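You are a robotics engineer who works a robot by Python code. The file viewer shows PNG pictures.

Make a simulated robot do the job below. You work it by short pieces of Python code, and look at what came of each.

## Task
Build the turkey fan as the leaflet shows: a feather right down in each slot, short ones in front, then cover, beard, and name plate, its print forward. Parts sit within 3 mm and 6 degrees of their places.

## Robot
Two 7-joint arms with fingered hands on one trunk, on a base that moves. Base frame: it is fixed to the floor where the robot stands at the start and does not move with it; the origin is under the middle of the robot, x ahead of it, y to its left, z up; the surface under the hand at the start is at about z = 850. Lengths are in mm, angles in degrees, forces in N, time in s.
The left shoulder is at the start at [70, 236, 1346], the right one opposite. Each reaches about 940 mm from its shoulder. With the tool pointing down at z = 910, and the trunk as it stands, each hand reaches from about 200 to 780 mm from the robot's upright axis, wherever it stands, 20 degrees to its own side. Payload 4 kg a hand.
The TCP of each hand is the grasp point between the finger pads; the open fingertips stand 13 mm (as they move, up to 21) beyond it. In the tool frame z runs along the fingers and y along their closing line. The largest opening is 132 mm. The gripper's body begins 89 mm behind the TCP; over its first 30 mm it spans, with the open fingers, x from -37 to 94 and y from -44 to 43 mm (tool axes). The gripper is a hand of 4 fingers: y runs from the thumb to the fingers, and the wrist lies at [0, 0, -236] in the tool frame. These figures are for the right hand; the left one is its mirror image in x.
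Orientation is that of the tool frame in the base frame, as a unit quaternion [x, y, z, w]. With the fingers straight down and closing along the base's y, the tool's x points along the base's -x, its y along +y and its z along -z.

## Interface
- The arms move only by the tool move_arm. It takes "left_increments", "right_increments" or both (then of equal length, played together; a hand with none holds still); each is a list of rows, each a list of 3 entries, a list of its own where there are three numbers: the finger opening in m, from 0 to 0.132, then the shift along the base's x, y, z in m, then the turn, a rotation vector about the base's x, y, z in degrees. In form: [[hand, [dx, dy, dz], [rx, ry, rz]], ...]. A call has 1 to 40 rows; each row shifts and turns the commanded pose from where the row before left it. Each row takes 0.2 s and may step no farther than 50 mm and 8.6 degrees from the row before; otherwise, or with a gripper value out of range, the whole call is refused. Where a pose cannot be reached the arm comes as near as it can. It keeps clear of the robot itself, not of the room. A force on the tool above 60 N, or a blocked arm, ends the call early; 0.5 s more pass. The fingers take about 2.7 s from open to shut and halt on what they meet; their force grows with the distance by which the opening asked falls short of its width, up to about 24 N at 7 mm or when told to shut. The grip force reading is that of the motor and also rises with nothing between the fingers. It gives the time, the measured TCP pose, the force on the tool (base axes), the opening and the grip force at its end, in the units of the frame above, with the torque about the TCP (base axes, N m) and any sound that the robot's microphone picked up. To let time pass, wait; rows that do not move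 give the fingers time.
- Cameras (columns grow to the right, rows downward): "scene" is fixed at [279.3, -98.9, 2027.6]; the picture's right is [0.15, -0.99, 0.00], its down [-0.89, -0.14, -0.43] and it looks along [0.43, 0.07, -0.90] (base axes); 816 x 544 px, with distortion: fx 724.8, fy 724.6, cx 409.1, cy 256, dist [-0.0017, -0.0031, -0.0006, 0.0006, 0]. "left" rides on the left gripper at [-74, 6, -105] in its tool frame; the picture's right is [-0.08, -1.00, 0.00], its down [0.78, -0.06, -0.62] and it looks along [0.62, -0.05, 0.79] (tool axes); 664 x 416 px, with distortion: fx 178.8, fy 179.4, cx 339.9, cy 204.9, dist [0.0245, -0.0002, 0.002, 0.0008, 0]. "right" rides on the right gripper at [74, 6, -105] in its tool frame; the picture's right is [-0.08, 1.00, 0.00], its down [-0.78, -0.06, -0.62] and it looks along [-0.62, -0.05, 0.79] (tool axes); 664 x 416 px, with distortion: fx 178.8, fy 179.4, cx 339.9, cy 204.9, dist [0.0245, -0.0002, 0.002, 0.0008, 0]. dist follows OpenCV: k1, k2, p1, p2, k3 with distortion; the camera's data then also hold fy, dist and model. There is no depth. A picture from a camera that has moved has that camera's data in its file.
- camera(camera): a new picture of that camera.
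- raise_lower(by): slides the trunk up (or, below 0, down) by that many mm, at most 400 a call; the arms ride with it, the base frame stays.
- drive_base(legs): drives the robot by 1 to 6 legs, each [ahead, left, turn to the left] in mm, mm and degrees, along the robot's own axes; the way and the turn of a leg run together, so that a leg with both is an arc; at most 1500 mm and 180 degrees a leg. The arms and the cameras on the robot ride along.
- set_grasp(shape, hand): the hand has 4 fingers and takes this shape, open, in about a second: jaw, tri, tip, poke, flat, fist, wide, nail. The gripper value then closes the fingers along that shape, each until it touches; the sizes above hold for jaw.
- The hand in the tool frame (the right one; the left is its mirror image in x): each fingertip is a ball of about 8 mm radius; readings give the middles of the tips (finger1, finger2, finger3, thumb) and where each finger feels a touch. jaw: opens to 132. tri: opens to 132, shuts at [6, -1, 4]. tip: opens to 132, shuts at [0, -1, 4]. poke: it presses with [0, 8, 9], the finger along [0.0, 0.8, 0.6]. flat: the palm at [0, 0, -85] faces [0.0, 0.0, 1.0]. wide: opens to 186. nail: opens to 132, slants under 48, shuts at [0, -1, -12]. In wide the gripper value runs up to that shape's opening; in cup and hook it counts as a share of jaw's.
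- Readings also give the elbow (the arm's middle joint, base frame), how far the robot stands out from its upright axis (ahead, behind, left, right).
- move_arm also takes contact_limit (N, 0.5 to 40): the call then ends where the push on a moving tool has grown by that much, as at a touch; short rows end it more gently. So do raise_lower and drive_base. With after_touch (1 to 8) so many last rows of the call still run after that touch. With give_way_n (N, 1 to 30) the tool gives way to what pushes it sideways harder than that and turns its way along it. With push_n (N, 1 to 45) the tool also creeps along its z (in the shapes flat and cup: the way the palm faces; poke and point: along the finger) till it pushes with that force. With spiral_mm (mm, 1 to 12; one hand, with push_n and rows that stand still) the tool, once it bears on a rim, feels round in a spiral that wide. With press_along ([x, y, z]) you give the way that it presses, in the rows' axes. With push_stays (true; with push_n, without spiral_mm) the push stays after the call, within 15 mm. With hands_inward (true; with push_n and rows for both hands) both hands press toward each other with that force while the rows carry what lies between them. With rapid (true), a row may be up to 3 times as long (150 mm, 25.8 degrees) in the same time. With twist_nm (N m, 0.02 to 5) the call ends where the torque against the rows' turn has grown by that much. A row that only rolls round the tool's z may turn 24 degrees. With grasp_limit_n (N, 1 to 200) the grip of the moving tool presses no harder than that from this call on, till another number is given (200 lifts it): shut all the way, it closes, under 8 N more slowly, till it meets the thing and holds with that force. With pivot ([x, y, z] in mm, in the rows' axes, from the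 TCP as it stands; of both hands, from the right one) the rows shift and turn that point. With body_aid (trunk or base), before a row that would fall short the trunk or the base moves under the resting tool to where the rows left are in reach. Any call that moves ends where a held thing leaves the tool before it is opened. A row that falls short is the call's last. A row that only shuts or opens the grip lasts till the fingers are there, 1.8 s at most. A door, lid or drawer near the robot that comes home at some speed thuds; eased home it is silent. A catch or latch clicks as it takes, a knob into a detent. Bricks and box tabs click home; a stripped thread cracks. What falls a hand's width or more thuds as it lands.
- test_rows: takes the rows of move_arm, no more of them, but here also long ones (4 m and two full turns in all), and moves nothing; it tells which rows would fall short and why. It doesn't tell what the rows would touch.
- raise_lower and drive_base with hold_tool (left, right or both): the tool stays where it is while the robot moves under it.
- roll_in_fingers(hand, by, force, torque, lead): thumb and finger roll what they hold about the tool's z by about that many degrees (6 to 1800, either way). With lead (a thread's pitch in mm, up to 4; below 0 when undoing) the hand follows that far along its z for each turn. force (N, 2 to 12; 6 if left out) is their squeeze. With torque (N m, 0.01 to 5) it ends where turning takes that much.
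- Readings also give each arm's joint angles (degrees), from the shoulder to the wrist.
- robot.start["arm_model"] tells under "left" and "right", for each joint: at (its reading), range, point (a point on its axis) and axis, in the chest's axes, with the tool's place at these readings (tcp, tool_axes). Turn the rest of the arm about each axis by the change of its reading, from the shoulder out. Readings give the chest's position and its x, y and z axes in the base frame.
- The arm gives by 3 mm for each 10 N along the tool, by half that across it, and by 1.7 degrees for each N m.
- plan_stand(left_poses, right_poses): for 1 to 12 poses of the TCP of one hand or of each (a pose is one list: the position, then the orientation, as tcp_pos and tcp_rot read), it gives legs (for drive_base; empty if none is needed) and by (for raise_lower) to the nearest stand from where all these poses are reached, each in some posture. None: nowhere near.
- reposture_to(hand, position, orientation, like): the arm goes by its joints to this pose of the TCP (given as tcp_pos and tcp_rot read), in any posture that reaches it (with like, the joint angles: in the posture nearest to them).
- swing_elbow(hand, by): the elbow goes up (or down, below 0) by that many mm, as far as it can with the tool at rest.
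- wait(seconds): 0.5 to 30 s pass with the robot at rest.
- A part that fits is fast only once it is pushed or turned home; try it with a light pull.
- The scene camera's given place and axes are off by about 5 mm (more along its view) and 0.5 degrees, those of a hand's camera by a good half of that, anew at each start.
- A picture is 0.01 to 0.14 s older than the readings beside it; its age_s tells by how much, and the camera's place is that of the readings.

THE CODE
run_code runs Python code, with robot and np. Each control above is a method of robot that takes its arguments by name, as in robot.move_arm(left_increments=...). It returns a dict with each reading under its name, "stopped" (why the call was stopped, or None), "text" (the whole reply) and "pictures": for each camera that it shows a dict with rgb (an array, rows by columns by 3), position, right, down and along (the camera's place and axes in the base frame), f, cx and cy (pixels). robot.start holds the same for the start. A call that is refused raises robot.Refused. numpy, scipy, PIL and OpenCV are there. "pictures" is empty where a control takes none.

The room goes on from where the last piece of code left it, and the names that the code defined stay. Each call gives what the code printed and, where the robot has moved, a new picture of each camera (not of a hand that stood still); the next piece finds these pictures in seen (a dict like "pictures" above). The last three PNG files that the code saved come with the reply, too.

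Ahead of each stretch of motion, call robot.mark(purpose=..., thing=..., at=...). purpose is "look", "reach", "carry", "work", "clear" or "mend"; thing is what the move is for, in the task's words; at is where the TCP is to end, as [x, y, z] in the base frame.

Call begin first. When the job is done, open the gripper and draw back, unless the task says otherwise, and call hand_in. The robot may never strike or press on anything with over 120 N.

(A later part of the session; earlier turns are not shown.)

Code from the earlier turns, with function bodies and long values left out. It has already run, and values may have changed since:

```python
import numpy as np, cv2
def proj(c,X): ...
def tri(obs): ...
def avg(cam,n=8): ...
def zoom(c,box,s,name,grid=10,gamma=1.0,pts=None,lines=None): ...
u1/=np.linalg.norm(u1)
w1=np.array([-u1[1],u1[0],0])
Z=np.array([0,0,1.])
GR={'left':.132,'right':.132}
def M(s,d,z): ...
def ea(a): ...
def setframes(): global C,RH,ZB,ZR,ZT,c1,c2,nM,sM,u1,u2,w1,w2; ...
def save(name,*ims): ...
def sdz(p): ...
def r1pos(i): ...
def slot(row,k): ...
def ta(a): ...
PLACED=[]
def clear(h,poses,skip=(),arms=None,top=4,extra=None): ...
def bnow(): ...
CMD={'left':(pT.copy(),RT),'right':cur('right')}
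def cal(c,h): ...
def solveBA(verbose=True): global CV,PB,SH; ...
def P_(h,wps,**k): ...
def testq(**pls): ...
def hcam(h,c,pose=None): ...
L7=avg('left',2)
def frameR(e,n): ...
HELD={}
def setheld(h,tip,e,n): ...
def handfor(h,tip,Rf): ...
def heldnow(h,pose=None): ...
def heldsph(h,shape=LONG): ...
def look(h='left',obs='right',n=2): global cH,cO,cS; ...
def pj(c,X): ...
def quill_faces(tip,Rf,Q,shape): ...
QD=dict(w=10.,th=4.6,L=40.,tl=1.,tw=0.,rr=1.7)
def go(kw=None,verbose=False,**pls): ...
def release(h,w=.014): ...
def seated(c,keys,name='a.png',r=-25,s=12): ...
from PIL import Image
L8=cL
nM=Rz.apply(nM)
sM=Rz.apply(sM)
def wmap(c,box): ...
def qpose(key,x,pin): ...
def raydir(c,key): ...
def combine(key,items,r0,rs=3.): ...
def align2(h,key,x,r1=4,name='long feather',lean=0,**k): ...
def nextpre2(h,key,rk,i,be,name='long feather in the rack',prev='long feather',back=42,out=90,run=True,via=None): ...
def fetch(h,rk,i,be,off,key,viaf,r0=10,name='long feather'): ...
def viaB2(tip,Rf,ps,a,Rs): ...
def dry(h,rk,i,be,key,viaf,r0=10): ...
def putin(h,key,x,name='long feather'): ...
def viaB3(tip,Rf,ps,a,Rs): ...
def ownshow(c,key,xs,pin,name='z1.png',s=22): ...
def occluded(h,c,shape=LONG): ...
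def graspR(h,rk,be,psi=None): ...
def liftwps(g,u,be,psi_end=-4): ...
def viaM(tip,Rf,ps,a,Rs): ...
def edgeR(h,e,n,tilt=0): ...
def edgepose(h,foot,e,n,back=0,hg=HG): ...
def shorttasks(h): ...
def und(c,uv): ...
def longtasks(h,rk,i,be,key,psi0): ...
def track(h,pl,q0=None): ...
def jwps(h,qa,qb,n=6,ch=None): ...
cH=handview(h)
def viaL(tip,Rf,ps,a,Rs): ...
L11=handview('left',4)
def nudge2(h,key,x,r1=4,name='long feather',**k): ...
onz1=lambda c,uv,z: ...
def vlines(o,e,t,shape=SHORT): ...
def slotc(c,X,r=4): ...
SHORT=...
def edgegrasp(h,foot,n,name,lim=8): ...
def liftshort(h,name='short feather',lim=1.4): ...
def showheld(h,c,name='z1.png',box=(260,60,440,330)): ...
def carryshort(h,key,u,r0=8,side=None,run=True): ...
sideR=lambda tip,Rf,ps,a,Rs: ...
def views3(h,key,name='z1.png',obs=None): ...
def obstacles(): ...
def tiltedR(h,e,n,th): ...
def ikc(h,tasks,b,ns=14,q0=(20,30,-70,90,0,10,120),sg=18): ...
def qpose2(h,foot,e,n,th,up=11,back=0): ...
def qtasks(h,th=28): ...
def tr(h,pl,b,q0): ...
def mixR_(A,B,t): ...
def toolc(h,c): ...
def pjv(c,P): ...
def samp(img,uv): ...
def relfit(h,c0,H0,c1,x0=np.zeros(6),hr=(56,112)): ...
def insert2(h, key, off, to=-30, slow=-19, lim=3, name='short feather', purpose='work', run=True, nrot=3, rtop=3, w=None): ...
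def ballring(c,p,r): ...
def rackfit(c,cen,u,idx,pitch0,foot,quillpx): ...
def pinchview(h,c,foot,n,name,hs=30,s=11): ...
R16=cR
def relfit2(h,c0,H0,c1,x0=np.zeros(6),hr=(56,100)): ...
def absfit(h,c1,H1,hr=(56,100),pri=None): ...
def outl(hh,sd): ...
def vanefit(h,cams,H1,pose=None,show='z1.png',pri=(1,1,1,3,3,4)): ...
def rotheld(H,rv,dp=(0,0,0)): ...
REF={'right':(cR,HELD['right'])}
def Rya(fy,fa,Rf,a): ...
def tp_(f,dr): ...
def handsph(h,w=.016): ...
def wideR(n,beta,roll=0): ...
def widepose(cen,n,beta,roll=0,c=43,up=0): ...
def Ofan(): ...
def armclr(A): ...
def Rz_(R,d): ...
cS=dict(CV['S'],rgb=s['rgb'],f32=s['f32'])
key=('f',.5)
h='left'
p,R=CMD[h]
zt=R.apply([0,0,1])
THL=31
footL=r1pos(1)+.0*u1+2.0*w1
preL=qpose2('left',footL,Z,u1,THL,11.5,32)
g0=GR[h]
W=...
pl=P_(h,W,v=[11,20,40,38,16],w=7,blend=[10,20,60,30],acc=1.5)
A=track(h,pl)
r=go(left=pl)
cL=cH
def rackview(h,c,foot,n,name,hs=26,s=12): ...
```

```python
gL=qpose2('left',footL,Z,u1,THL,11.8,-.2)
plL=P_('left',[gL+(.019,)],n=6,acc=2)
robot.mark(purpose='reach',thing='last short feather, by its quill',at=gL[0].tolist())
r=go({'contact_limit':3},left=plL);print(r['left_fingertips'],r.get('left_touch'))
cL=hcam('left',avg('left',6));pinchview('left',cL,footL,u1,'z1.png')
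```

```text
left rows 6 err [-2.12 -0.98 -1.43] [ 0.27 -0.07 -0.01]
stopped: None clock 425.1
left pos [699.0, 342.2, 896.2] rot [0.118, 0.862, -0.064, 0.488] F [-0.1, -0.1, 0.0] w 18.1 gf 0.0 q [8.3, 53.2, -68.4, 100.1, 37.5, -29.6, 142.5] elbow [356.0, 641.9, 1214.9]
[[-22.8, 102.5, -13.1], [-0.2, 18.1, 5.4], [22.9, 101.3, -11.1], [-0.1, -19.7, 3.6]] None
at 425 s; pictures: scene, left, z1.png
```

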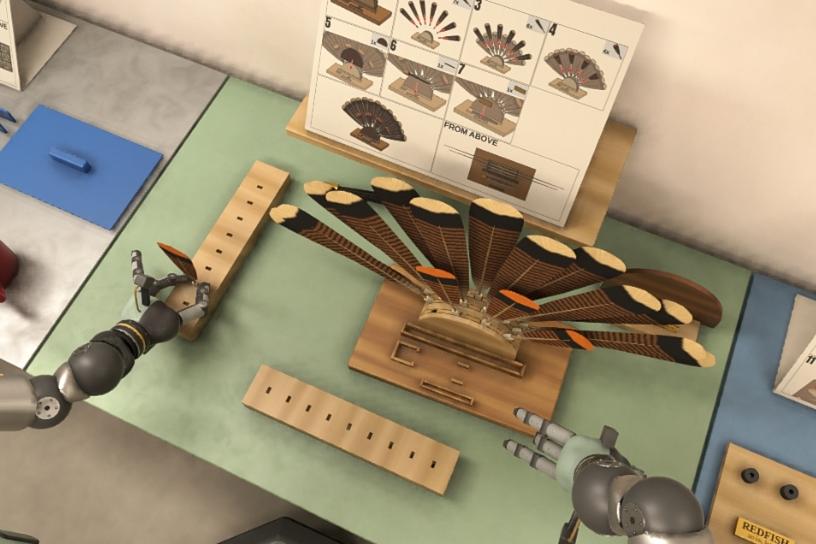

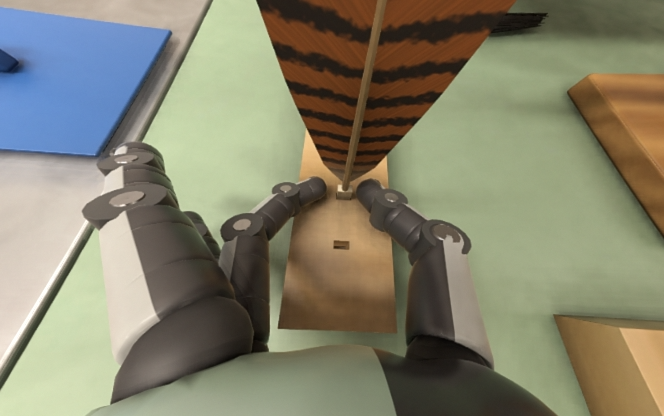

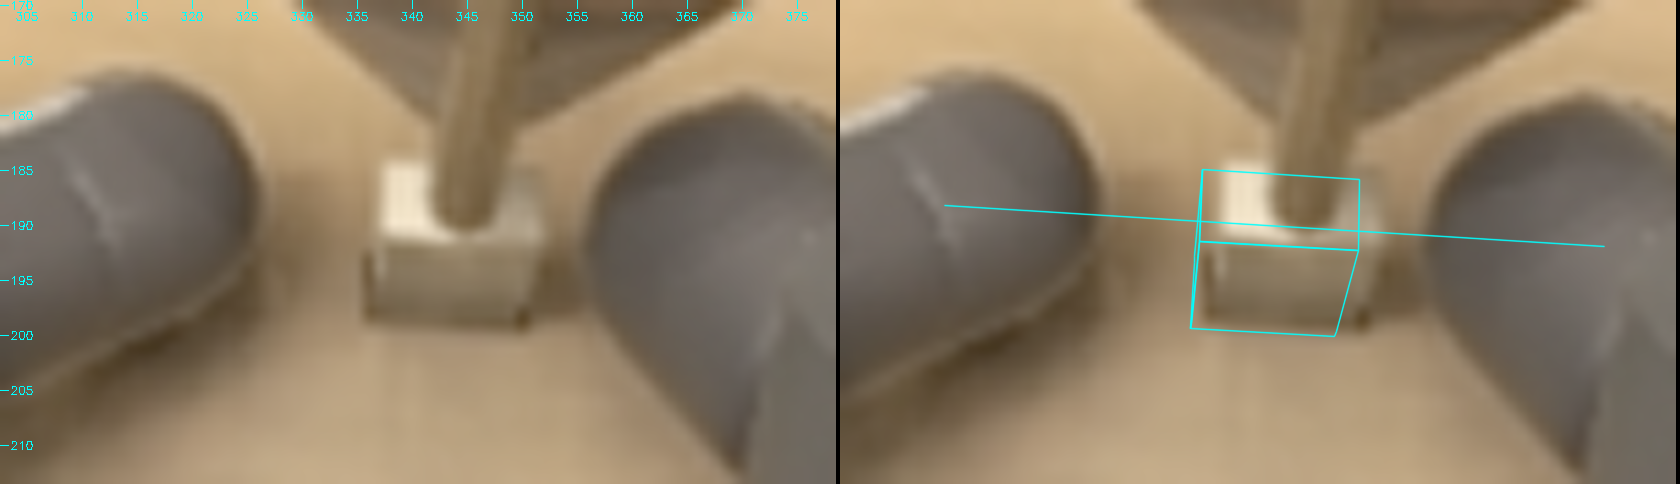

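```python
h='left';dv=-2.0*w1;footL=footL+.4*u1-1.45*w1
p,R=CMD[h];robot.mark(purpose='reach',thing='last short feather, by its quill',at=(p+dv).tolist())
r=go({'grasp_limit_n':7},left=[(p,R,GR[h]),(p+dv,R,.016),(p+dv,R,0.)]);print(r['left_fingertips'],r.get('left_touch'))
cL=hcam('left',avg('left',4));pinchview('left',cL,footL,u1,'z1.png')
```

```text
left rows 2 err [-1.28 -1.85  0.87] [ 0.3  -0.17  0.15]
stopped: None clock 426.6
left pos [699.3, 339.4, 898.5] rot [0.117, 0.862, -0.063, 0.489] F [0.7, -0.3, 0.3] w 4.2 gf 7.3 q [8.3, 53.0, -68.3, 100.3, 37.6, -29.8, 142.2] elbow [352.2, 640.8, 1214.8]
[[-22.7, 95.0, -6.4], [-0.5, 11.6, 5.6], [22.7, 91.4, -2.9], [-0.1, -12.0, 3.9]] [None, [-0.1, 5.1, 5.7], None, [0.7, -5.2, 4.3]]
at 427 s; pictures: scene, left, z1.png
```

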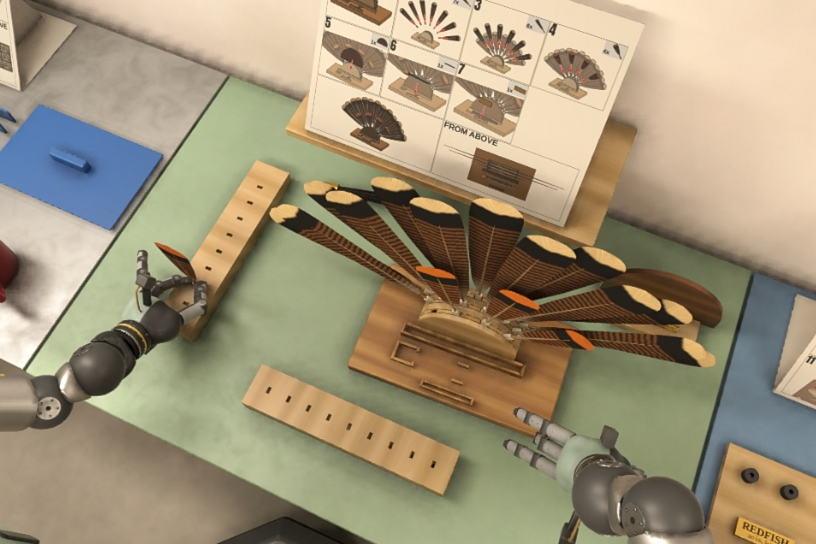

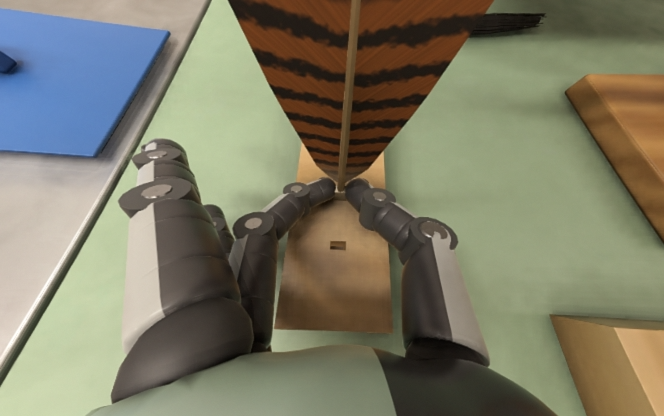

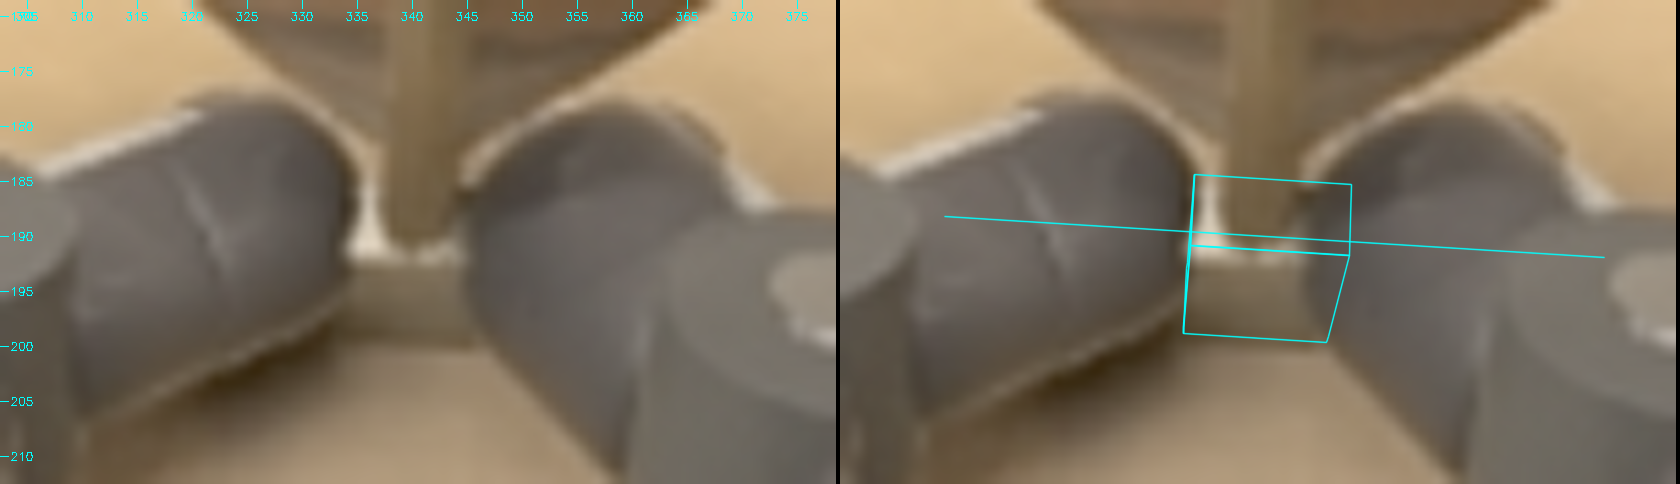

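```python
setheld('left',footL-Z*25.5-.5*u1+.7*w1,Z,u1);HL0=HELD['left'];print(HL0[0])
r=liftshort('left','last short feather');print(r['left_fingertips'])
cL=hcam('left',avg('left',4));s=avg('scene',4);cS=dict(CV['S'],rgb=s['rgb'],f32=s['f32'])
showheld('left',cL,'z2.png',box=(280,140,400,240))
Ho=vanefit('left',[cL,cS],HL0,show='z3.png');print(Ho[0])
```

```text
[32.02  0.25 23.23]
left rows 8 err [-0.78 -1.85  1.67] [ 0.3  -0.17  0.15]
stopped: None clock 428.7
left pos [699.8, 339.4, 930.3] rot [0.117, 0.862, -0.063, 0.489] F [-0.4, 0.0, 0.4] w 4.3 gf 6.6 q [9.4, 56.5, -68.4, 106.5, 37.5, -33.6, 141.8] elbow [360.3, 654.3, 1231.2]
touch [None, [-0.5, 5.4, 4.6], None, [0.5, -3.7, 4.4]]
[[-22.5, 79.6, 2.5], [-0.5, 11.6, 5.6], [22.3, 76.6, 4.3], [-0.1, -12.0, 3.9]]
n [17, 32] x [ 0.75  0.44  0.7  -1.97 -0.37 -2.34  1.8 ] sd [0.32 0.34 0.59 0.27 0.2  0.32 0.63] rms 0.49
[30.91 -0.57 23.68]
at 429 s; pictures: scene, left, z2.png, z3.png
```

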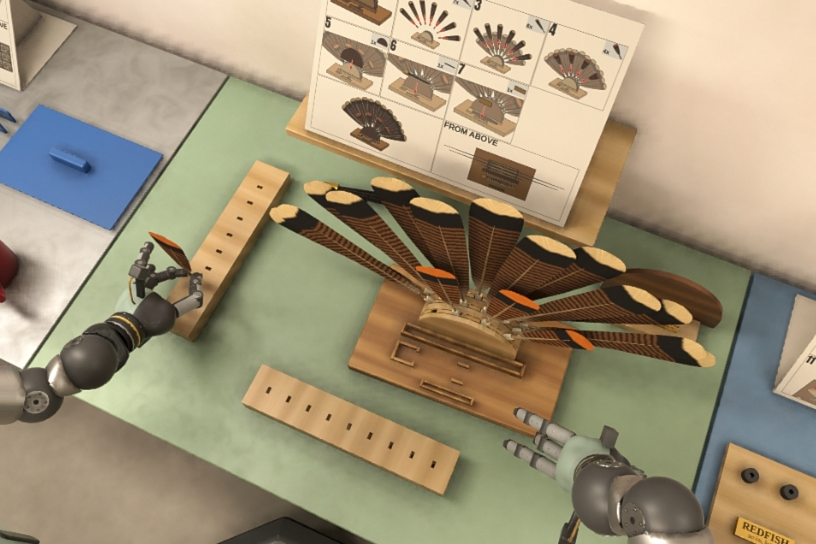

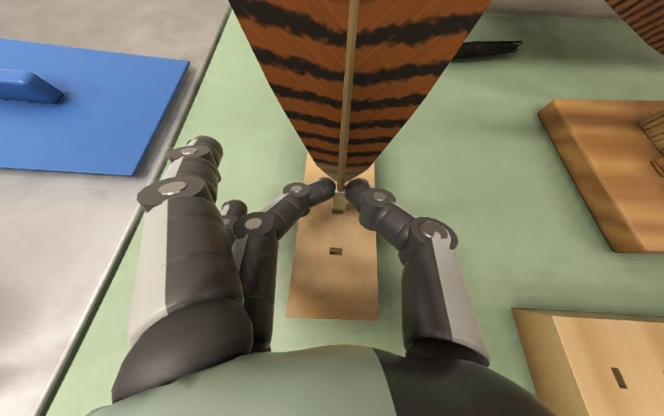

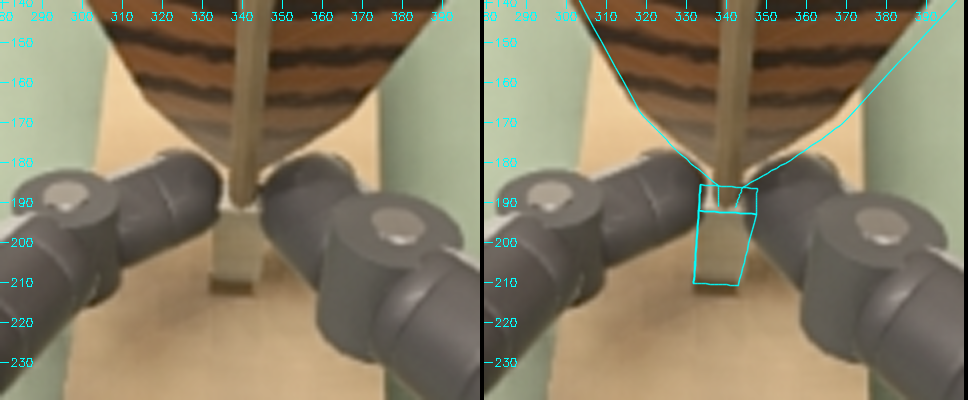

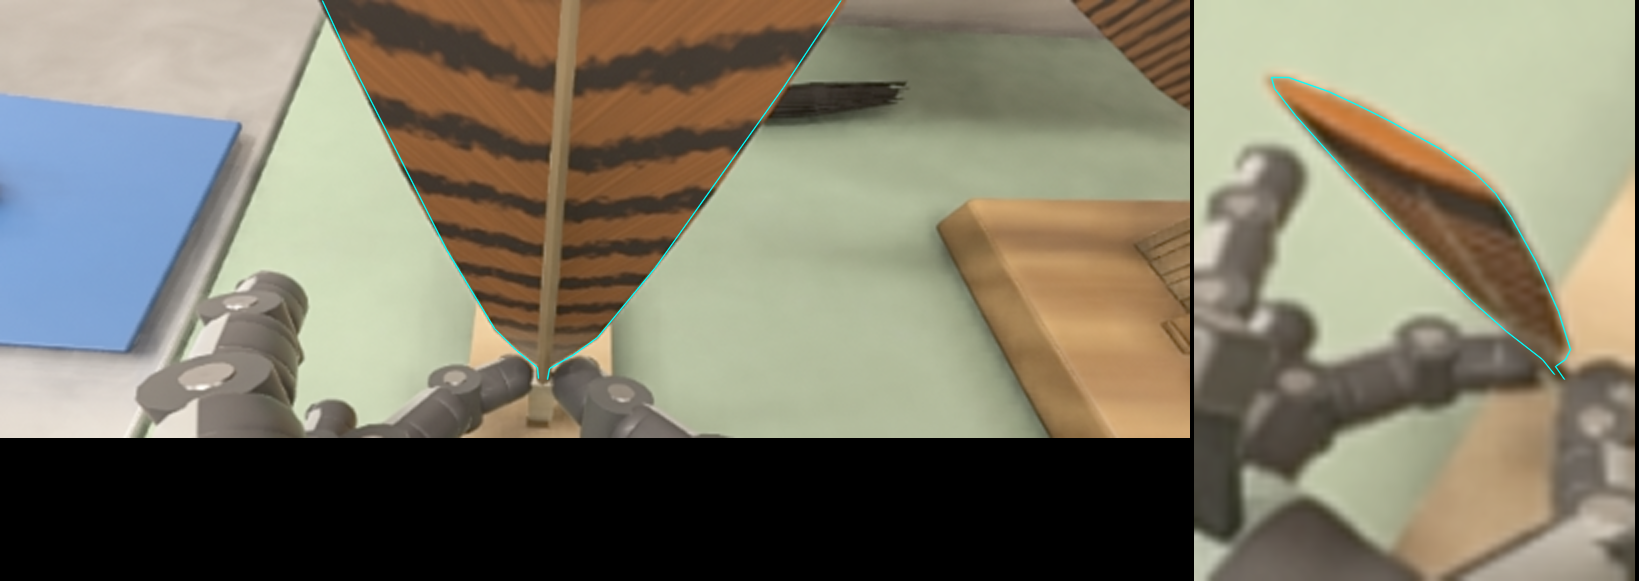

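```python
h='left';HELD[h]=rotheld(HL0,[-1.9,-.3,-2.3],(.6,.4,.3));REF[h]=(cL,HELD[h]);INR1=[]
key=('f',1.5);ps,a=slot(*key);Rs=frameR(ea(a),nM);tip,Rf=heldnow(h);print(sdz(tip),sdz(ps))
via=[(tip+Z*26-u1*6,Rf),(M(330,-125,965),Rya(.4,.35,Rf,a)),(M(150,-95,985),Rya(.9,.9,Rf,a)),(ps+ea(a)*24-nM*26,Rs),(ps+ea(a)*14-nM*2,Rs),(ps+ea(a)*6+ta(a)*2,Rs)]
W=[handfor(h,*x) for x in via]
pl=P_(h,W,v=[16,40,34,22,12,9],w=6.5,blend=[14,70,40,16,11,6],acc=1.5)
print(len(pl));A=track(h,pl);clear(h,[(p,R,.010) for p,R,_ in pl[2:-4]],extra=heldsph(h,SHORT),top=6,arms=A[2:-4])
fin=[handfor(h,ps+ea(a)*r_,Rs)+(.01,) for r_ in(6,-5,-15,-25)];A=track(h,pl+fin);clear(h,fin,arms=A[-4:],top=8)
print('lower spare',sdz(fin[-1][0]+fin[-1][1].apply([22.3,76.6,4.3])))
print(testq(left=pl+fin))
```

```text
[ 464.83 -111.64  889.53] [ 59.58 -35.86 954.64]
19
left track margins [29, 30, 30, 30, 28, 26, 26, 27, 29, 27, 25, 24, 24, 24, 23, 23, 23, 24, 24] end q [ 11.   3. -51.  86.  27. -29. 148.]
left clear [('rack1', 26.2, 0, 131), ('hub', 33.0, 12, 131), ('m1.5', 35.8, 12, 45), ('m2.5', 37.1, 12, 15), ('f0.5', 40.4, 12, 50), ('base', 48.2, 12, 30)]
left track margins [29, 30, 30, 30, 28, 26, 26, 27, 29, 27, 25, 24, 24, 24, 23, 23, 23, 24, 24, 25, 24, 23, 22] end q [ 10.  -1. -50.  79.  27. -25. 146.]
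left clear [('hub', 3.5, 3, 45), ('ribs', 6.6, 3, 30), ('m1.5', 8.1, 1, 45), ('m2.5', 9.5, 1, 15), ('f0.5', 10.2, 3, 52), ('base', 12.1, 3, 30), ('b3', 22.9, 0, 0), ('b2', 26.2, 0, 45)]
lower spare [110.61 -50.81 898.14]
['every row is in reach']
True
at 429 s; pictures: scene
```

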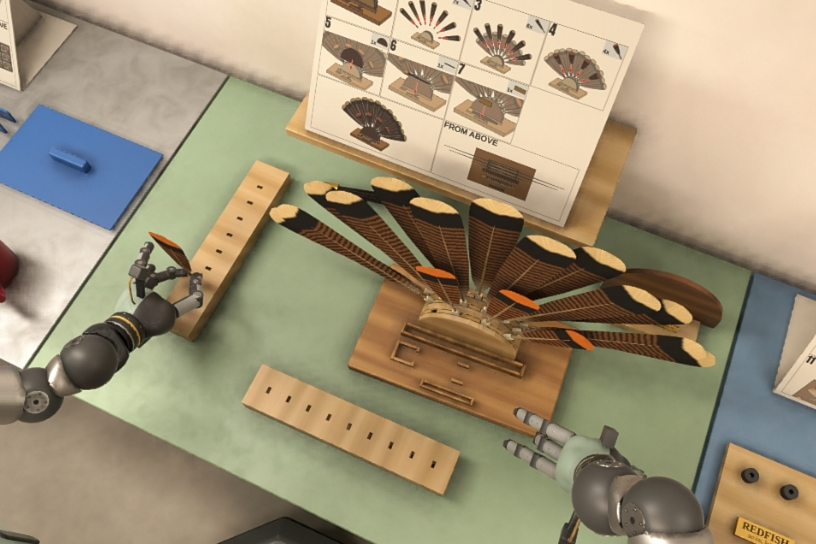

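```python
via[-1]=(ps+ea(a)*7.5+ta(a)*1.8,Rs);via[-2]=(ps+ea(a)*15.5-nM*2+ta(a)*1.8,Rs)
pl=P_(h,[handfor(h,*x) for x in via],v=[16,40,34,22,12,9],w=6.5,blend=[14,70,40,16,11,6],acc=1.5)
robot.mark(purpose='carry',thing='last short feather, over its front-row slot',at=pl[-1][0].tolist());r=go(left=pl);print(r['left_touch'],r['left_fingertips'])
look('left',None,5)
Hr=relfit2(h,*REF[h],cH);print(HELD[h][0],Hr[0])
views3('left',key,'z1.png')
```

```text
left rows 18 err [-1.62 -1.92  1.71] [ 0.08 -0.23 -0.34]
stopped: None clock 432.8
left pos [695.7, -41.1, 989.0] rot [-0.104, 0.831, -0.353, 0.416] F [-0.3, 0.7, 0.1] w 4.3 gf 6.8 q [13.0, 5.9, -55.6, 86.9, 29.2, -30.9, 151.1] elbow [345.8, 386.5, 1110.0]
[None, [0.2, 6.2, 5.2], None, [-0.4, -3.6, 4.5]] [[-22.5, 79.6, 2.5], [-0.5, 11.6, 5.6], [22.3, 76.6, 4.3], [-0.1, -12.0, 3.9]]
rel [-0.47  0.23 -0.26  0.29 -0.52  0.01] rms 0.31368425262123484
[31.35 -0.56 23.72] [30.72 -0.42 23.72]
at 433 s; pictures: scene, left, z1.png
```

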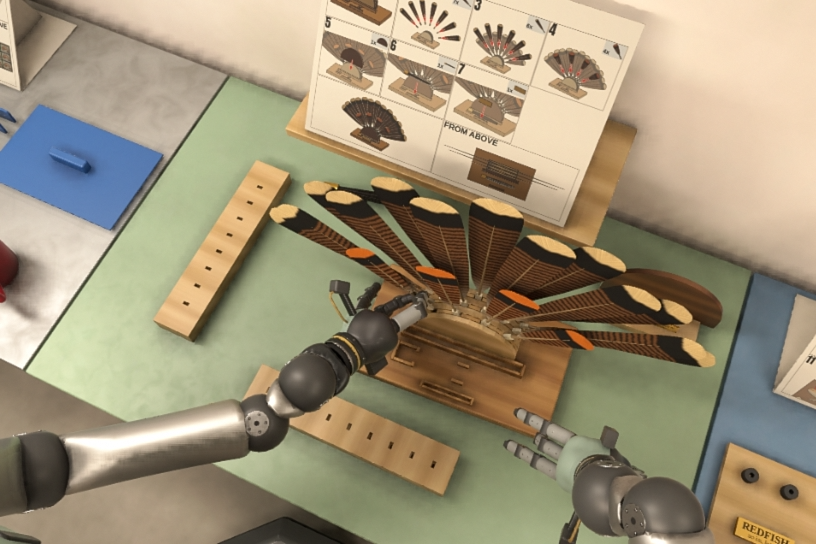

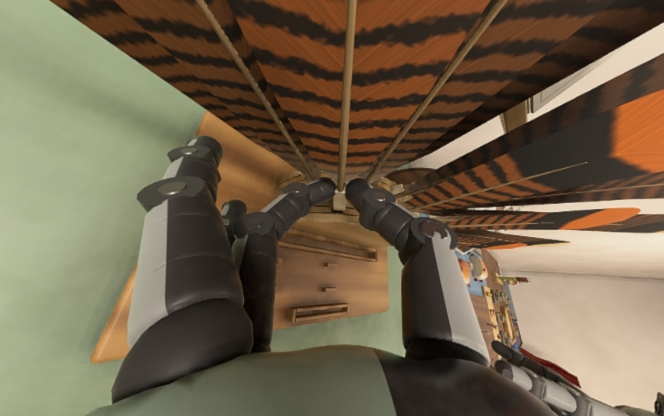

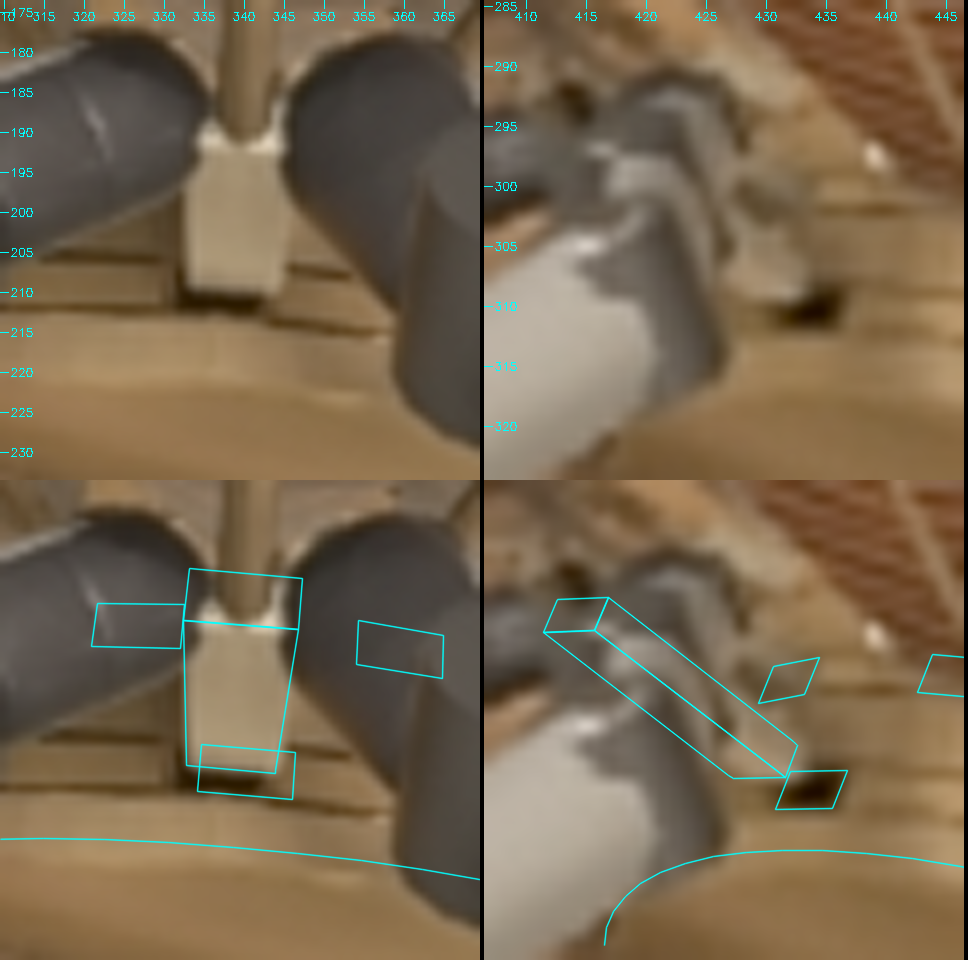

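```python
r=insert2('left',key,(-2.9,-.3,-1.6),nrot=1,rtop=3,name='last short feather')
look('left',None,4);views3('left',key,'z1.png')
```

```text
left track margins [22, 23, 24, 24, 25, 25, 24, 23, 23, 22, 22, 22, 22, 21] end q [  9.  -2. -48.  80.  26. -24. 145.]
left clear [('hub', 4.1, 13, 45), ('m1.5', 7.9, 2, 45), ('m2.5', 9.2, 3, 15), ('ribs', 9.2, 13, 30), ('base', 11.0, 13, 30), ('f0.5', 11.9, 13, 52)]
left rows 17 err [-1.55 -0.55  2.61] [ 0.21 -0.17 -0.3 ]
stopped: stopped in row 17 (left hand): the force on the tool changed by as much as was asked; the commanded pose now lies on the row's line, as far along as the tool got clock 436.9
left pos [691.0, -63.6, 963.5] rot [-0.104, 0.832, -0.352, 0.416] F [0.7, 1.9, 1.7] w 4.4 gf 7.3 q [13.4, 1.7, -56.2, 79.4, 29.9, -26.6, 151.2] elbow [339.0, 359.9, 1109.0]
tip r by arm -28.7 by cmd -28.7 [None, [-0.7, 5.8, 5.8], [30.1, 78.1, 6.7], [-0.2, -3.8, 4.2]] 4.4
at 437 s; pictures: scene, left, z1.png
```

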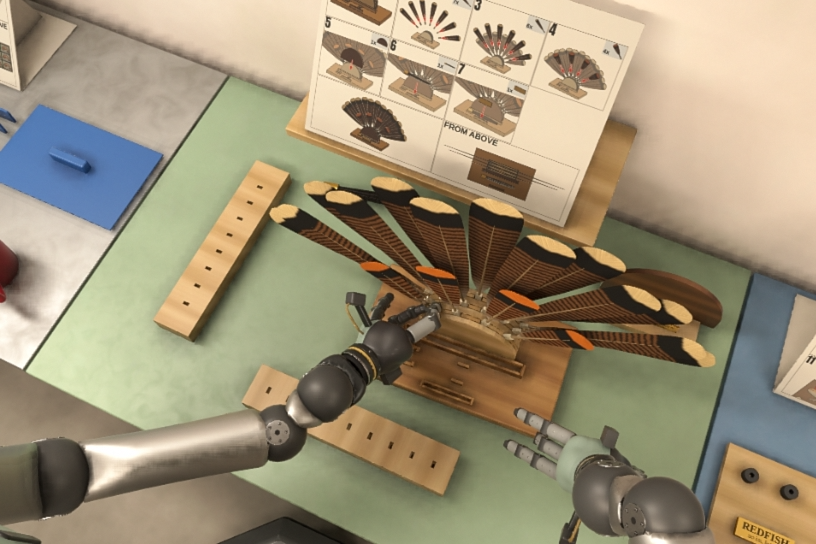

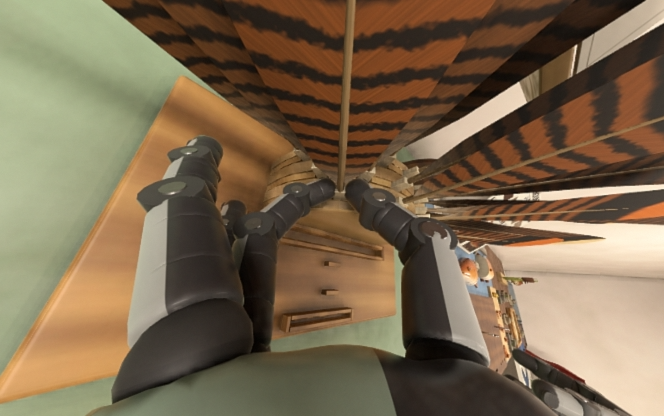

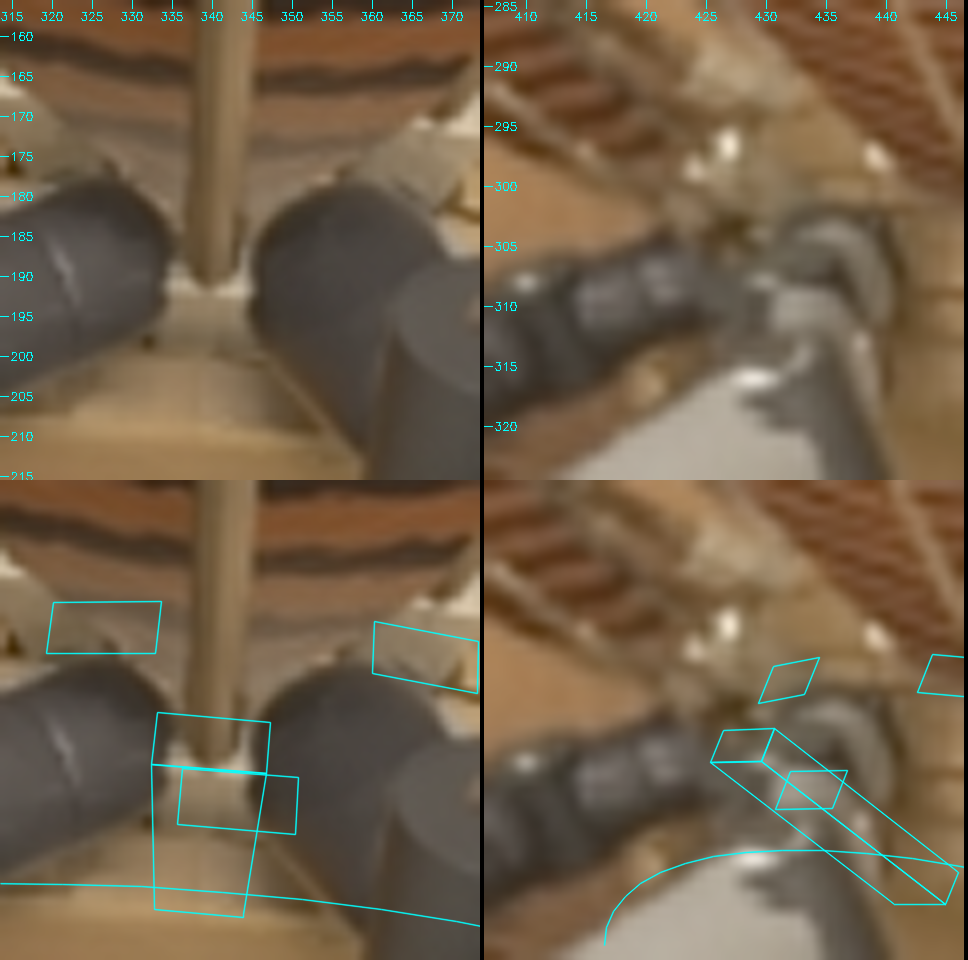

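```python
PLACED.append(key) if isinstance(PLACED,list) else PLACED.add(key)
s=avg('scene',8);cS=dict(CV['S'],rgb=s['rgb'],f32=s['f32'])
E=np.array([onz1(cS,np.array(u_,float),ZT) for u_ in[(26,370),(160,434),(300,503)]]);print('table edge',E.round(),sdz(E).round())
print('shelf corners by z')
for z in(1040,1070,1100):print(z,[sdz(onz1(cS,np.array(u_,float),z)).round() for u_ in[(287,128),(306,97),(594,240),(636,129)]])
zoom(CV['S'],(270,80,450,225),8,'z1.png',10,gamma=.8)
for nm in['L0','L1','L2','L3','L4','L5','L6','L7','L8','L9','L10','L11','L12','R0','R1','R3','R4','R7','R8']:
    c=globals()[nm];q=pjv(c,[M(337,160,862),M(360,100,1070)]);dd=(M(337,160,862)-c['position']);print(nm,sdz(c['position']).round(),q.round().tolist(),round(np.linalg.norm(dd)),round(dd@c['along']))
```

```text
table edge [[520. 594. 851.]
 [453. 338. 851.]
 [385.  90. 851.]] [[ 675. -345.  851.]
 [ 411. -357.  851.]
 [ 154. -372.  851.]]
shelf corners by z
1040 [array([ 390.,  149., 1040.]), array([ 387.,  218., 1040.]), array([-139.,  128., 1040.]), array([-151.,  353., 1040.])]
1070 [array([ 376.,  131., 1070.]), array([ 373.,  198., 1070.]), array([-136.,  111., 1070.]), array([-148.,  329., 1070.])]
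1100 [array([ 362.,  113., 1100.]), array([ 360.,  178., 1100.]), array([-134.,   94., 1100.]), array([-145.,  305., 1100.])]
L0 [ 355. -317. 1344.] [[811.0, -1760.0], [2852.0, -10233.0]] 678 99
L1 [ 513. -485. 1165.] [[549.0, -680.0], [-566250.0, 1412959.0]] 734 183
L2 [ 537. -202. 1266.] [[354.0, -93.0], [472.0, -283.0]] 578 309
L3 [ 540. -123. 1336.] [[366.0, 58.0], [392.0, 97.0]] 588 455
L4 [ 559. -113. 1286.] [[375.0, 122.0], [402.0, 162.0]] 551 492
L5 [ 559. -113. 1250.] [[382.0, 127.0], [414.0, 174.0]] 524 471
L6 [ 559. -113. 1250.] [[382.0, 128.0], [415.0, 174.0]] 524 471
L7 [ 556.  -78. 1312.] [[448.0, 138.0], [457.0, 184.0]] 555 454
L8 [ 527. -153. 1344.] [[365.0, 151.0], [389.0, 178.0]] 605 575
L9 [  80. -146. 1037.] [[-39.0, 703.0], [198.0, 311.0]] 436 -142
L10 [  62. -143.  987.] [[70.0, 524.0], [219.0, 277.0]] 428 -184
L11 [ 521.  101. 1303.] [[362.0, 155.0], [337.0, 193.0]] 481 460
L12 [ 442.  -15. 1122.] [[908.0, -443.0], [657.0, 100.0]] 331 86
R0 [-101. -325. 1363.] [[432.0, 234.0], [479.0, 275.0]] 823 726
R1 [-100. -325. 1365.] [[432.0, 234.0], [478.0, 274.0]] 823 727
R3 [-187.  -71. 1185.] [[242.0, 47.0], [118.0, 33.0]] 658 461
R4 [ -98.  -73. 1125.] [[236.0, 20.0], [52.0, -18.0]] 559 366
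R7 [ -98.  -72. 1125.] [[236.0, 21.0], [53.0, -17.0]] 559 366
R8 [-294.   -1. 1319.] [[278.0, 127.0], [300.0, 178.0]] 795 695
at 437 s; pictures: z1.png
```

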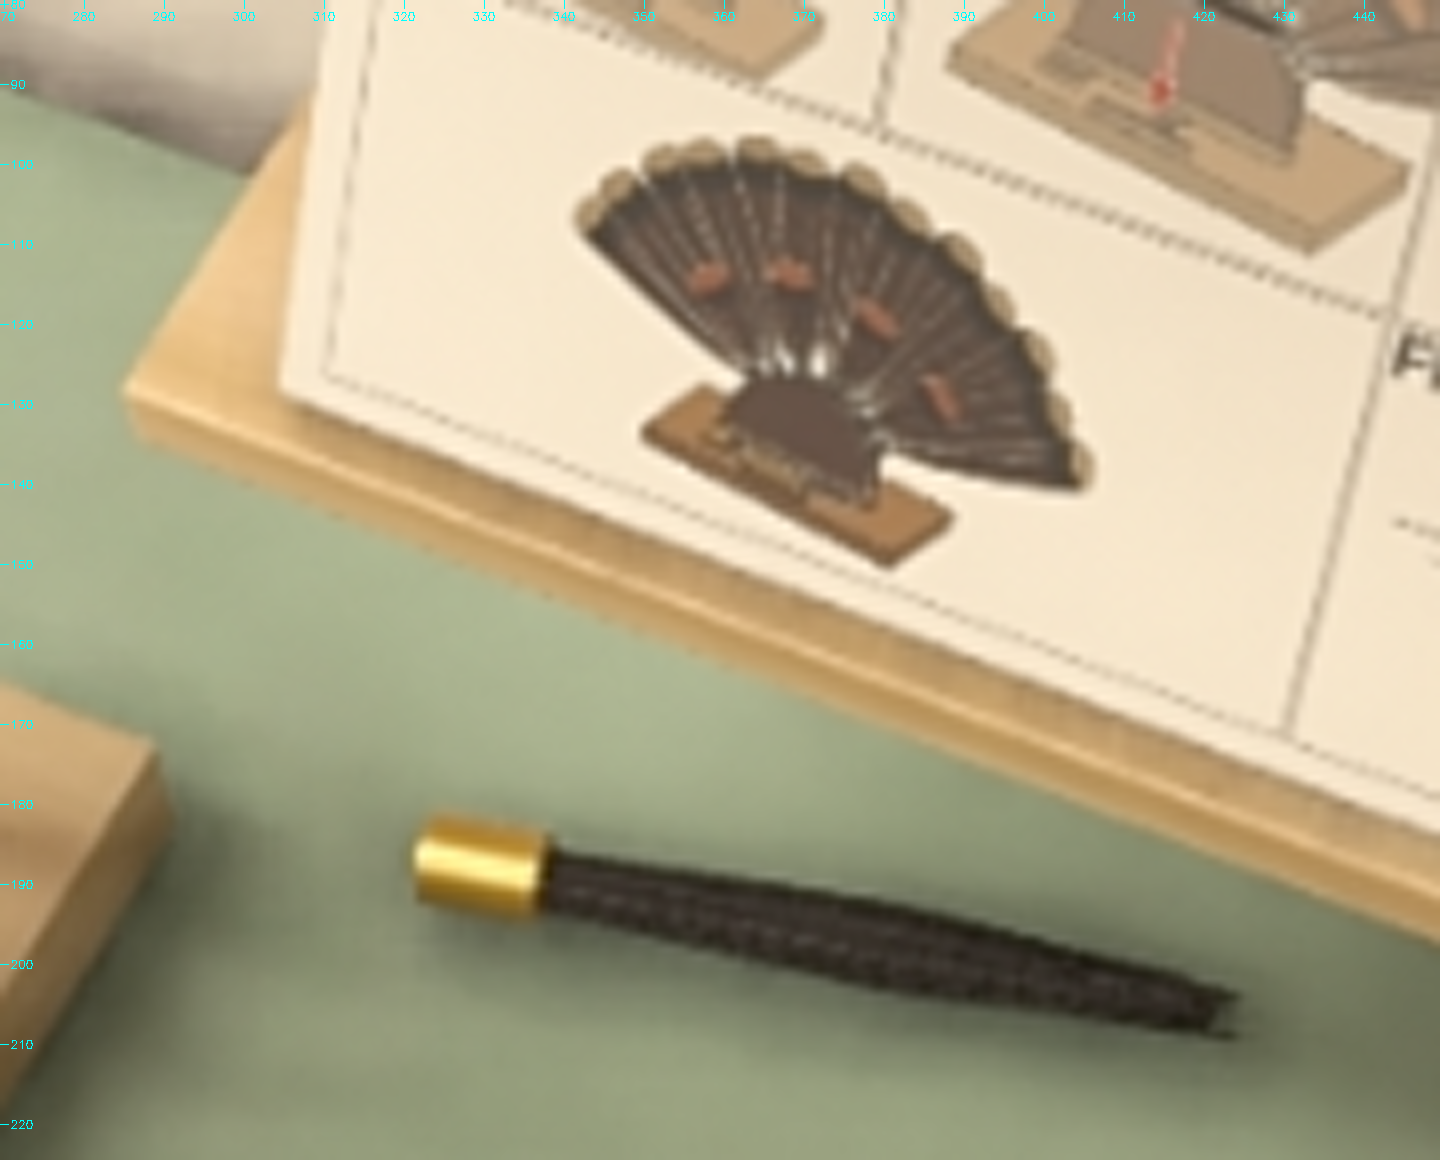

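```python
ims=[]
for nm,b in(('L8',(320,120,460,230)),('L7',(400,110,540,220)),('L11',(280,120,420,230))):
    zoom(globals()[nm],b,5,'z1.png',10,gamma=.8);ims.append(np.array(Image.open('z1.png')))
save('z1.png',*ims)
```

```text
at 437 s; pictures: none, as the robot has not moved
```

View z1.png

```text
The path z1.png is not an absolute path, it should start with `/`. Maybe you meant /z1.png?
```

```python
import os;print(os.getcwd())
ims=[]
for nm,b in(('L8',(330,130,450,220)),('L7',(410,120,530,210)),('L11',(290,130,410,220))):
    zoom(globals()[nm],b,5,'t.png',10,gamma=.8);ims.append(np.array(Image.open('t.png')))
os.remove('t.png');save('y1.png',*ims)
```

```text
/workdir/runs/start0
at 437 s; pictures: y1.png
```

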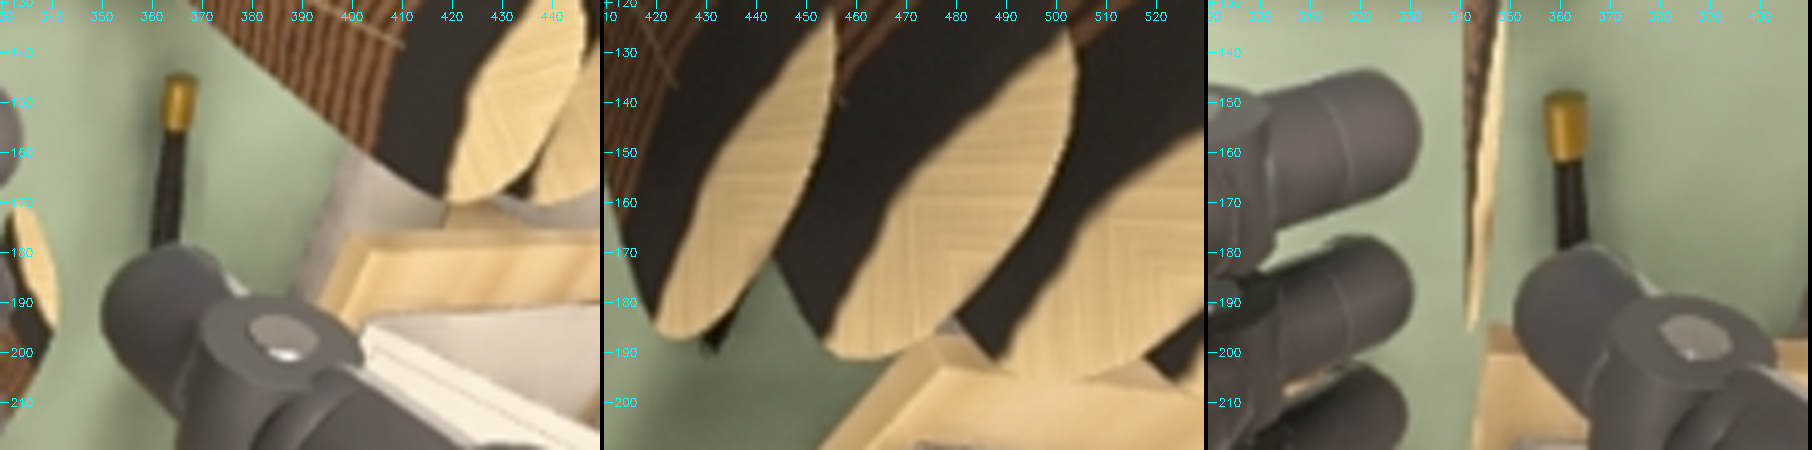

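```python
def Lc(c): return c if c.get('_cal') else cal(c,'left')
for f_ in(lambda c:c,Lc):
    X,e=tri([(CV['S'],(285.3,128.0)),(f_(L8),(404.0,179.3)),(f_(L7),(476.8,192.6))]);print('top corner',sdz(X).round(1),e)
    X,e=tri([(CV['S'],(286.8,134.0)),(f_(L8),(399.5,175.8)),(f_(L7),(473.0,186.5))]);print('bottom corner',sdz(X).round(1),e)
    X,e=tri([(CV['S'],(329.5,188.0)),(f_(L8),(365.4,150.0)),(f_(L11),(361.0,155.0))]);print('ferrule',sdz(X).round(1),e)
```

```text
top corner [ 368.1  116.5 1095.1] [array([-0.06, -0.98]), array([-0.52,  0.34]), array([-0.25, -0.44])]
bottom corner [ 367.9  116.4 1080.3] [array([-0.02, -1.32]), array([-0.46,  0.51]), array([-0.67, -0.76])]
ferrule [338.3 159.5 861.7] [array([-0.35, -0.09]), array([-0.28,  1.03]), array([ 0.38, -1.03])]
top corner [ 365.5  112.1 1098.3] [array([-0.08,  0.52]), array([-0.  ,  0.34]), array([ 0.81, -0.19])]
bottom corner [ 365.3  111.8 1083.9] [array([-0.08,  0.08]), array([0.01, 0.5 ]), array([ 0.29, -0.54])]
ferrule [335.1 156.2 868.1] [array([0.13, 0.08]), array([0.17, 0.74]), array([-0.14, -1.  ])]
at 437 s; pictures: none, as the robot has not moved
```

```python
zoom(R16,(0,180,300,416),5,'y1.png',20,gamma=.6)
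print(R16['position'],bnow())
print(robot.start['text'][:1500] if 'text' in robot.start else robot.start.keys())
```

```text
[ 530.71  108.01 1010.2 ] (122.1, 190.6, -14.1, 1442.3)
clock: 0.0
left_tcp_pos: [405.1, 266.0, 1237.9]
left_tcp_rot: [0.0, 1.0, 0.0, 0.0]
left_wrist_force: [-0.6, 0.9, 0.5]
left_ft_torque: [0.01, -0.01, -0.04]
left_grip_width: 131.8
left_gripper_force: 0.0
left_shape: jaw
left_fingertips: [[-23.3, 72.9, 4.1], [0.1, 73.8, 4.7], [23.5, 74.1, 4.7], [0.3, -75.8, 4.5]]
left_joint angles: [-16.2, 138.1, 36.6, 127.4, -65.6, 41.5, -110.3]
left_elbow: [170.4, 454.9, 1599.9]
right_tcp_pos: [453.6, -175.0, 1259.1]
right_tcp_rot: [0.0, 1.0, 0.0, -0.001]
right_wrist_force: [0.1, -0.6, 0.0]
right_ft_torque: [-0.03, -0.03, -0.04]
right_grip_width: 132.0
right_gripper_force: 0.0
right_shape: jaw
right_fingertips: [[22.7, 73.8, 5.5], [-0.2, 74.2, 4.8], [-22.0, 74.0, 5.3], [-0.2, -74.9, 4.4]]
right_joint angles: [-35.4, 146.5, 60.7, 114.4, -75.9, 41.5, 74.3]
right_elbow: [259.6, -405.3, 1584.8]
trunk travel left (down, up): [-825.0, 115.0]
robot x, y, heading: [-0.5, 1.1, 0.1]
stands out: [506.0, 288.0, 535.0, 482.0]
chest position: [3.8, 0.4, 1344.8]
chest axes: [[1.0, 0.0, -0.0027], [0.0, 1.0, -0.0004], [0.0027, 0.0004, 1.0]]
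at 437 s; pictures: y1.png
```

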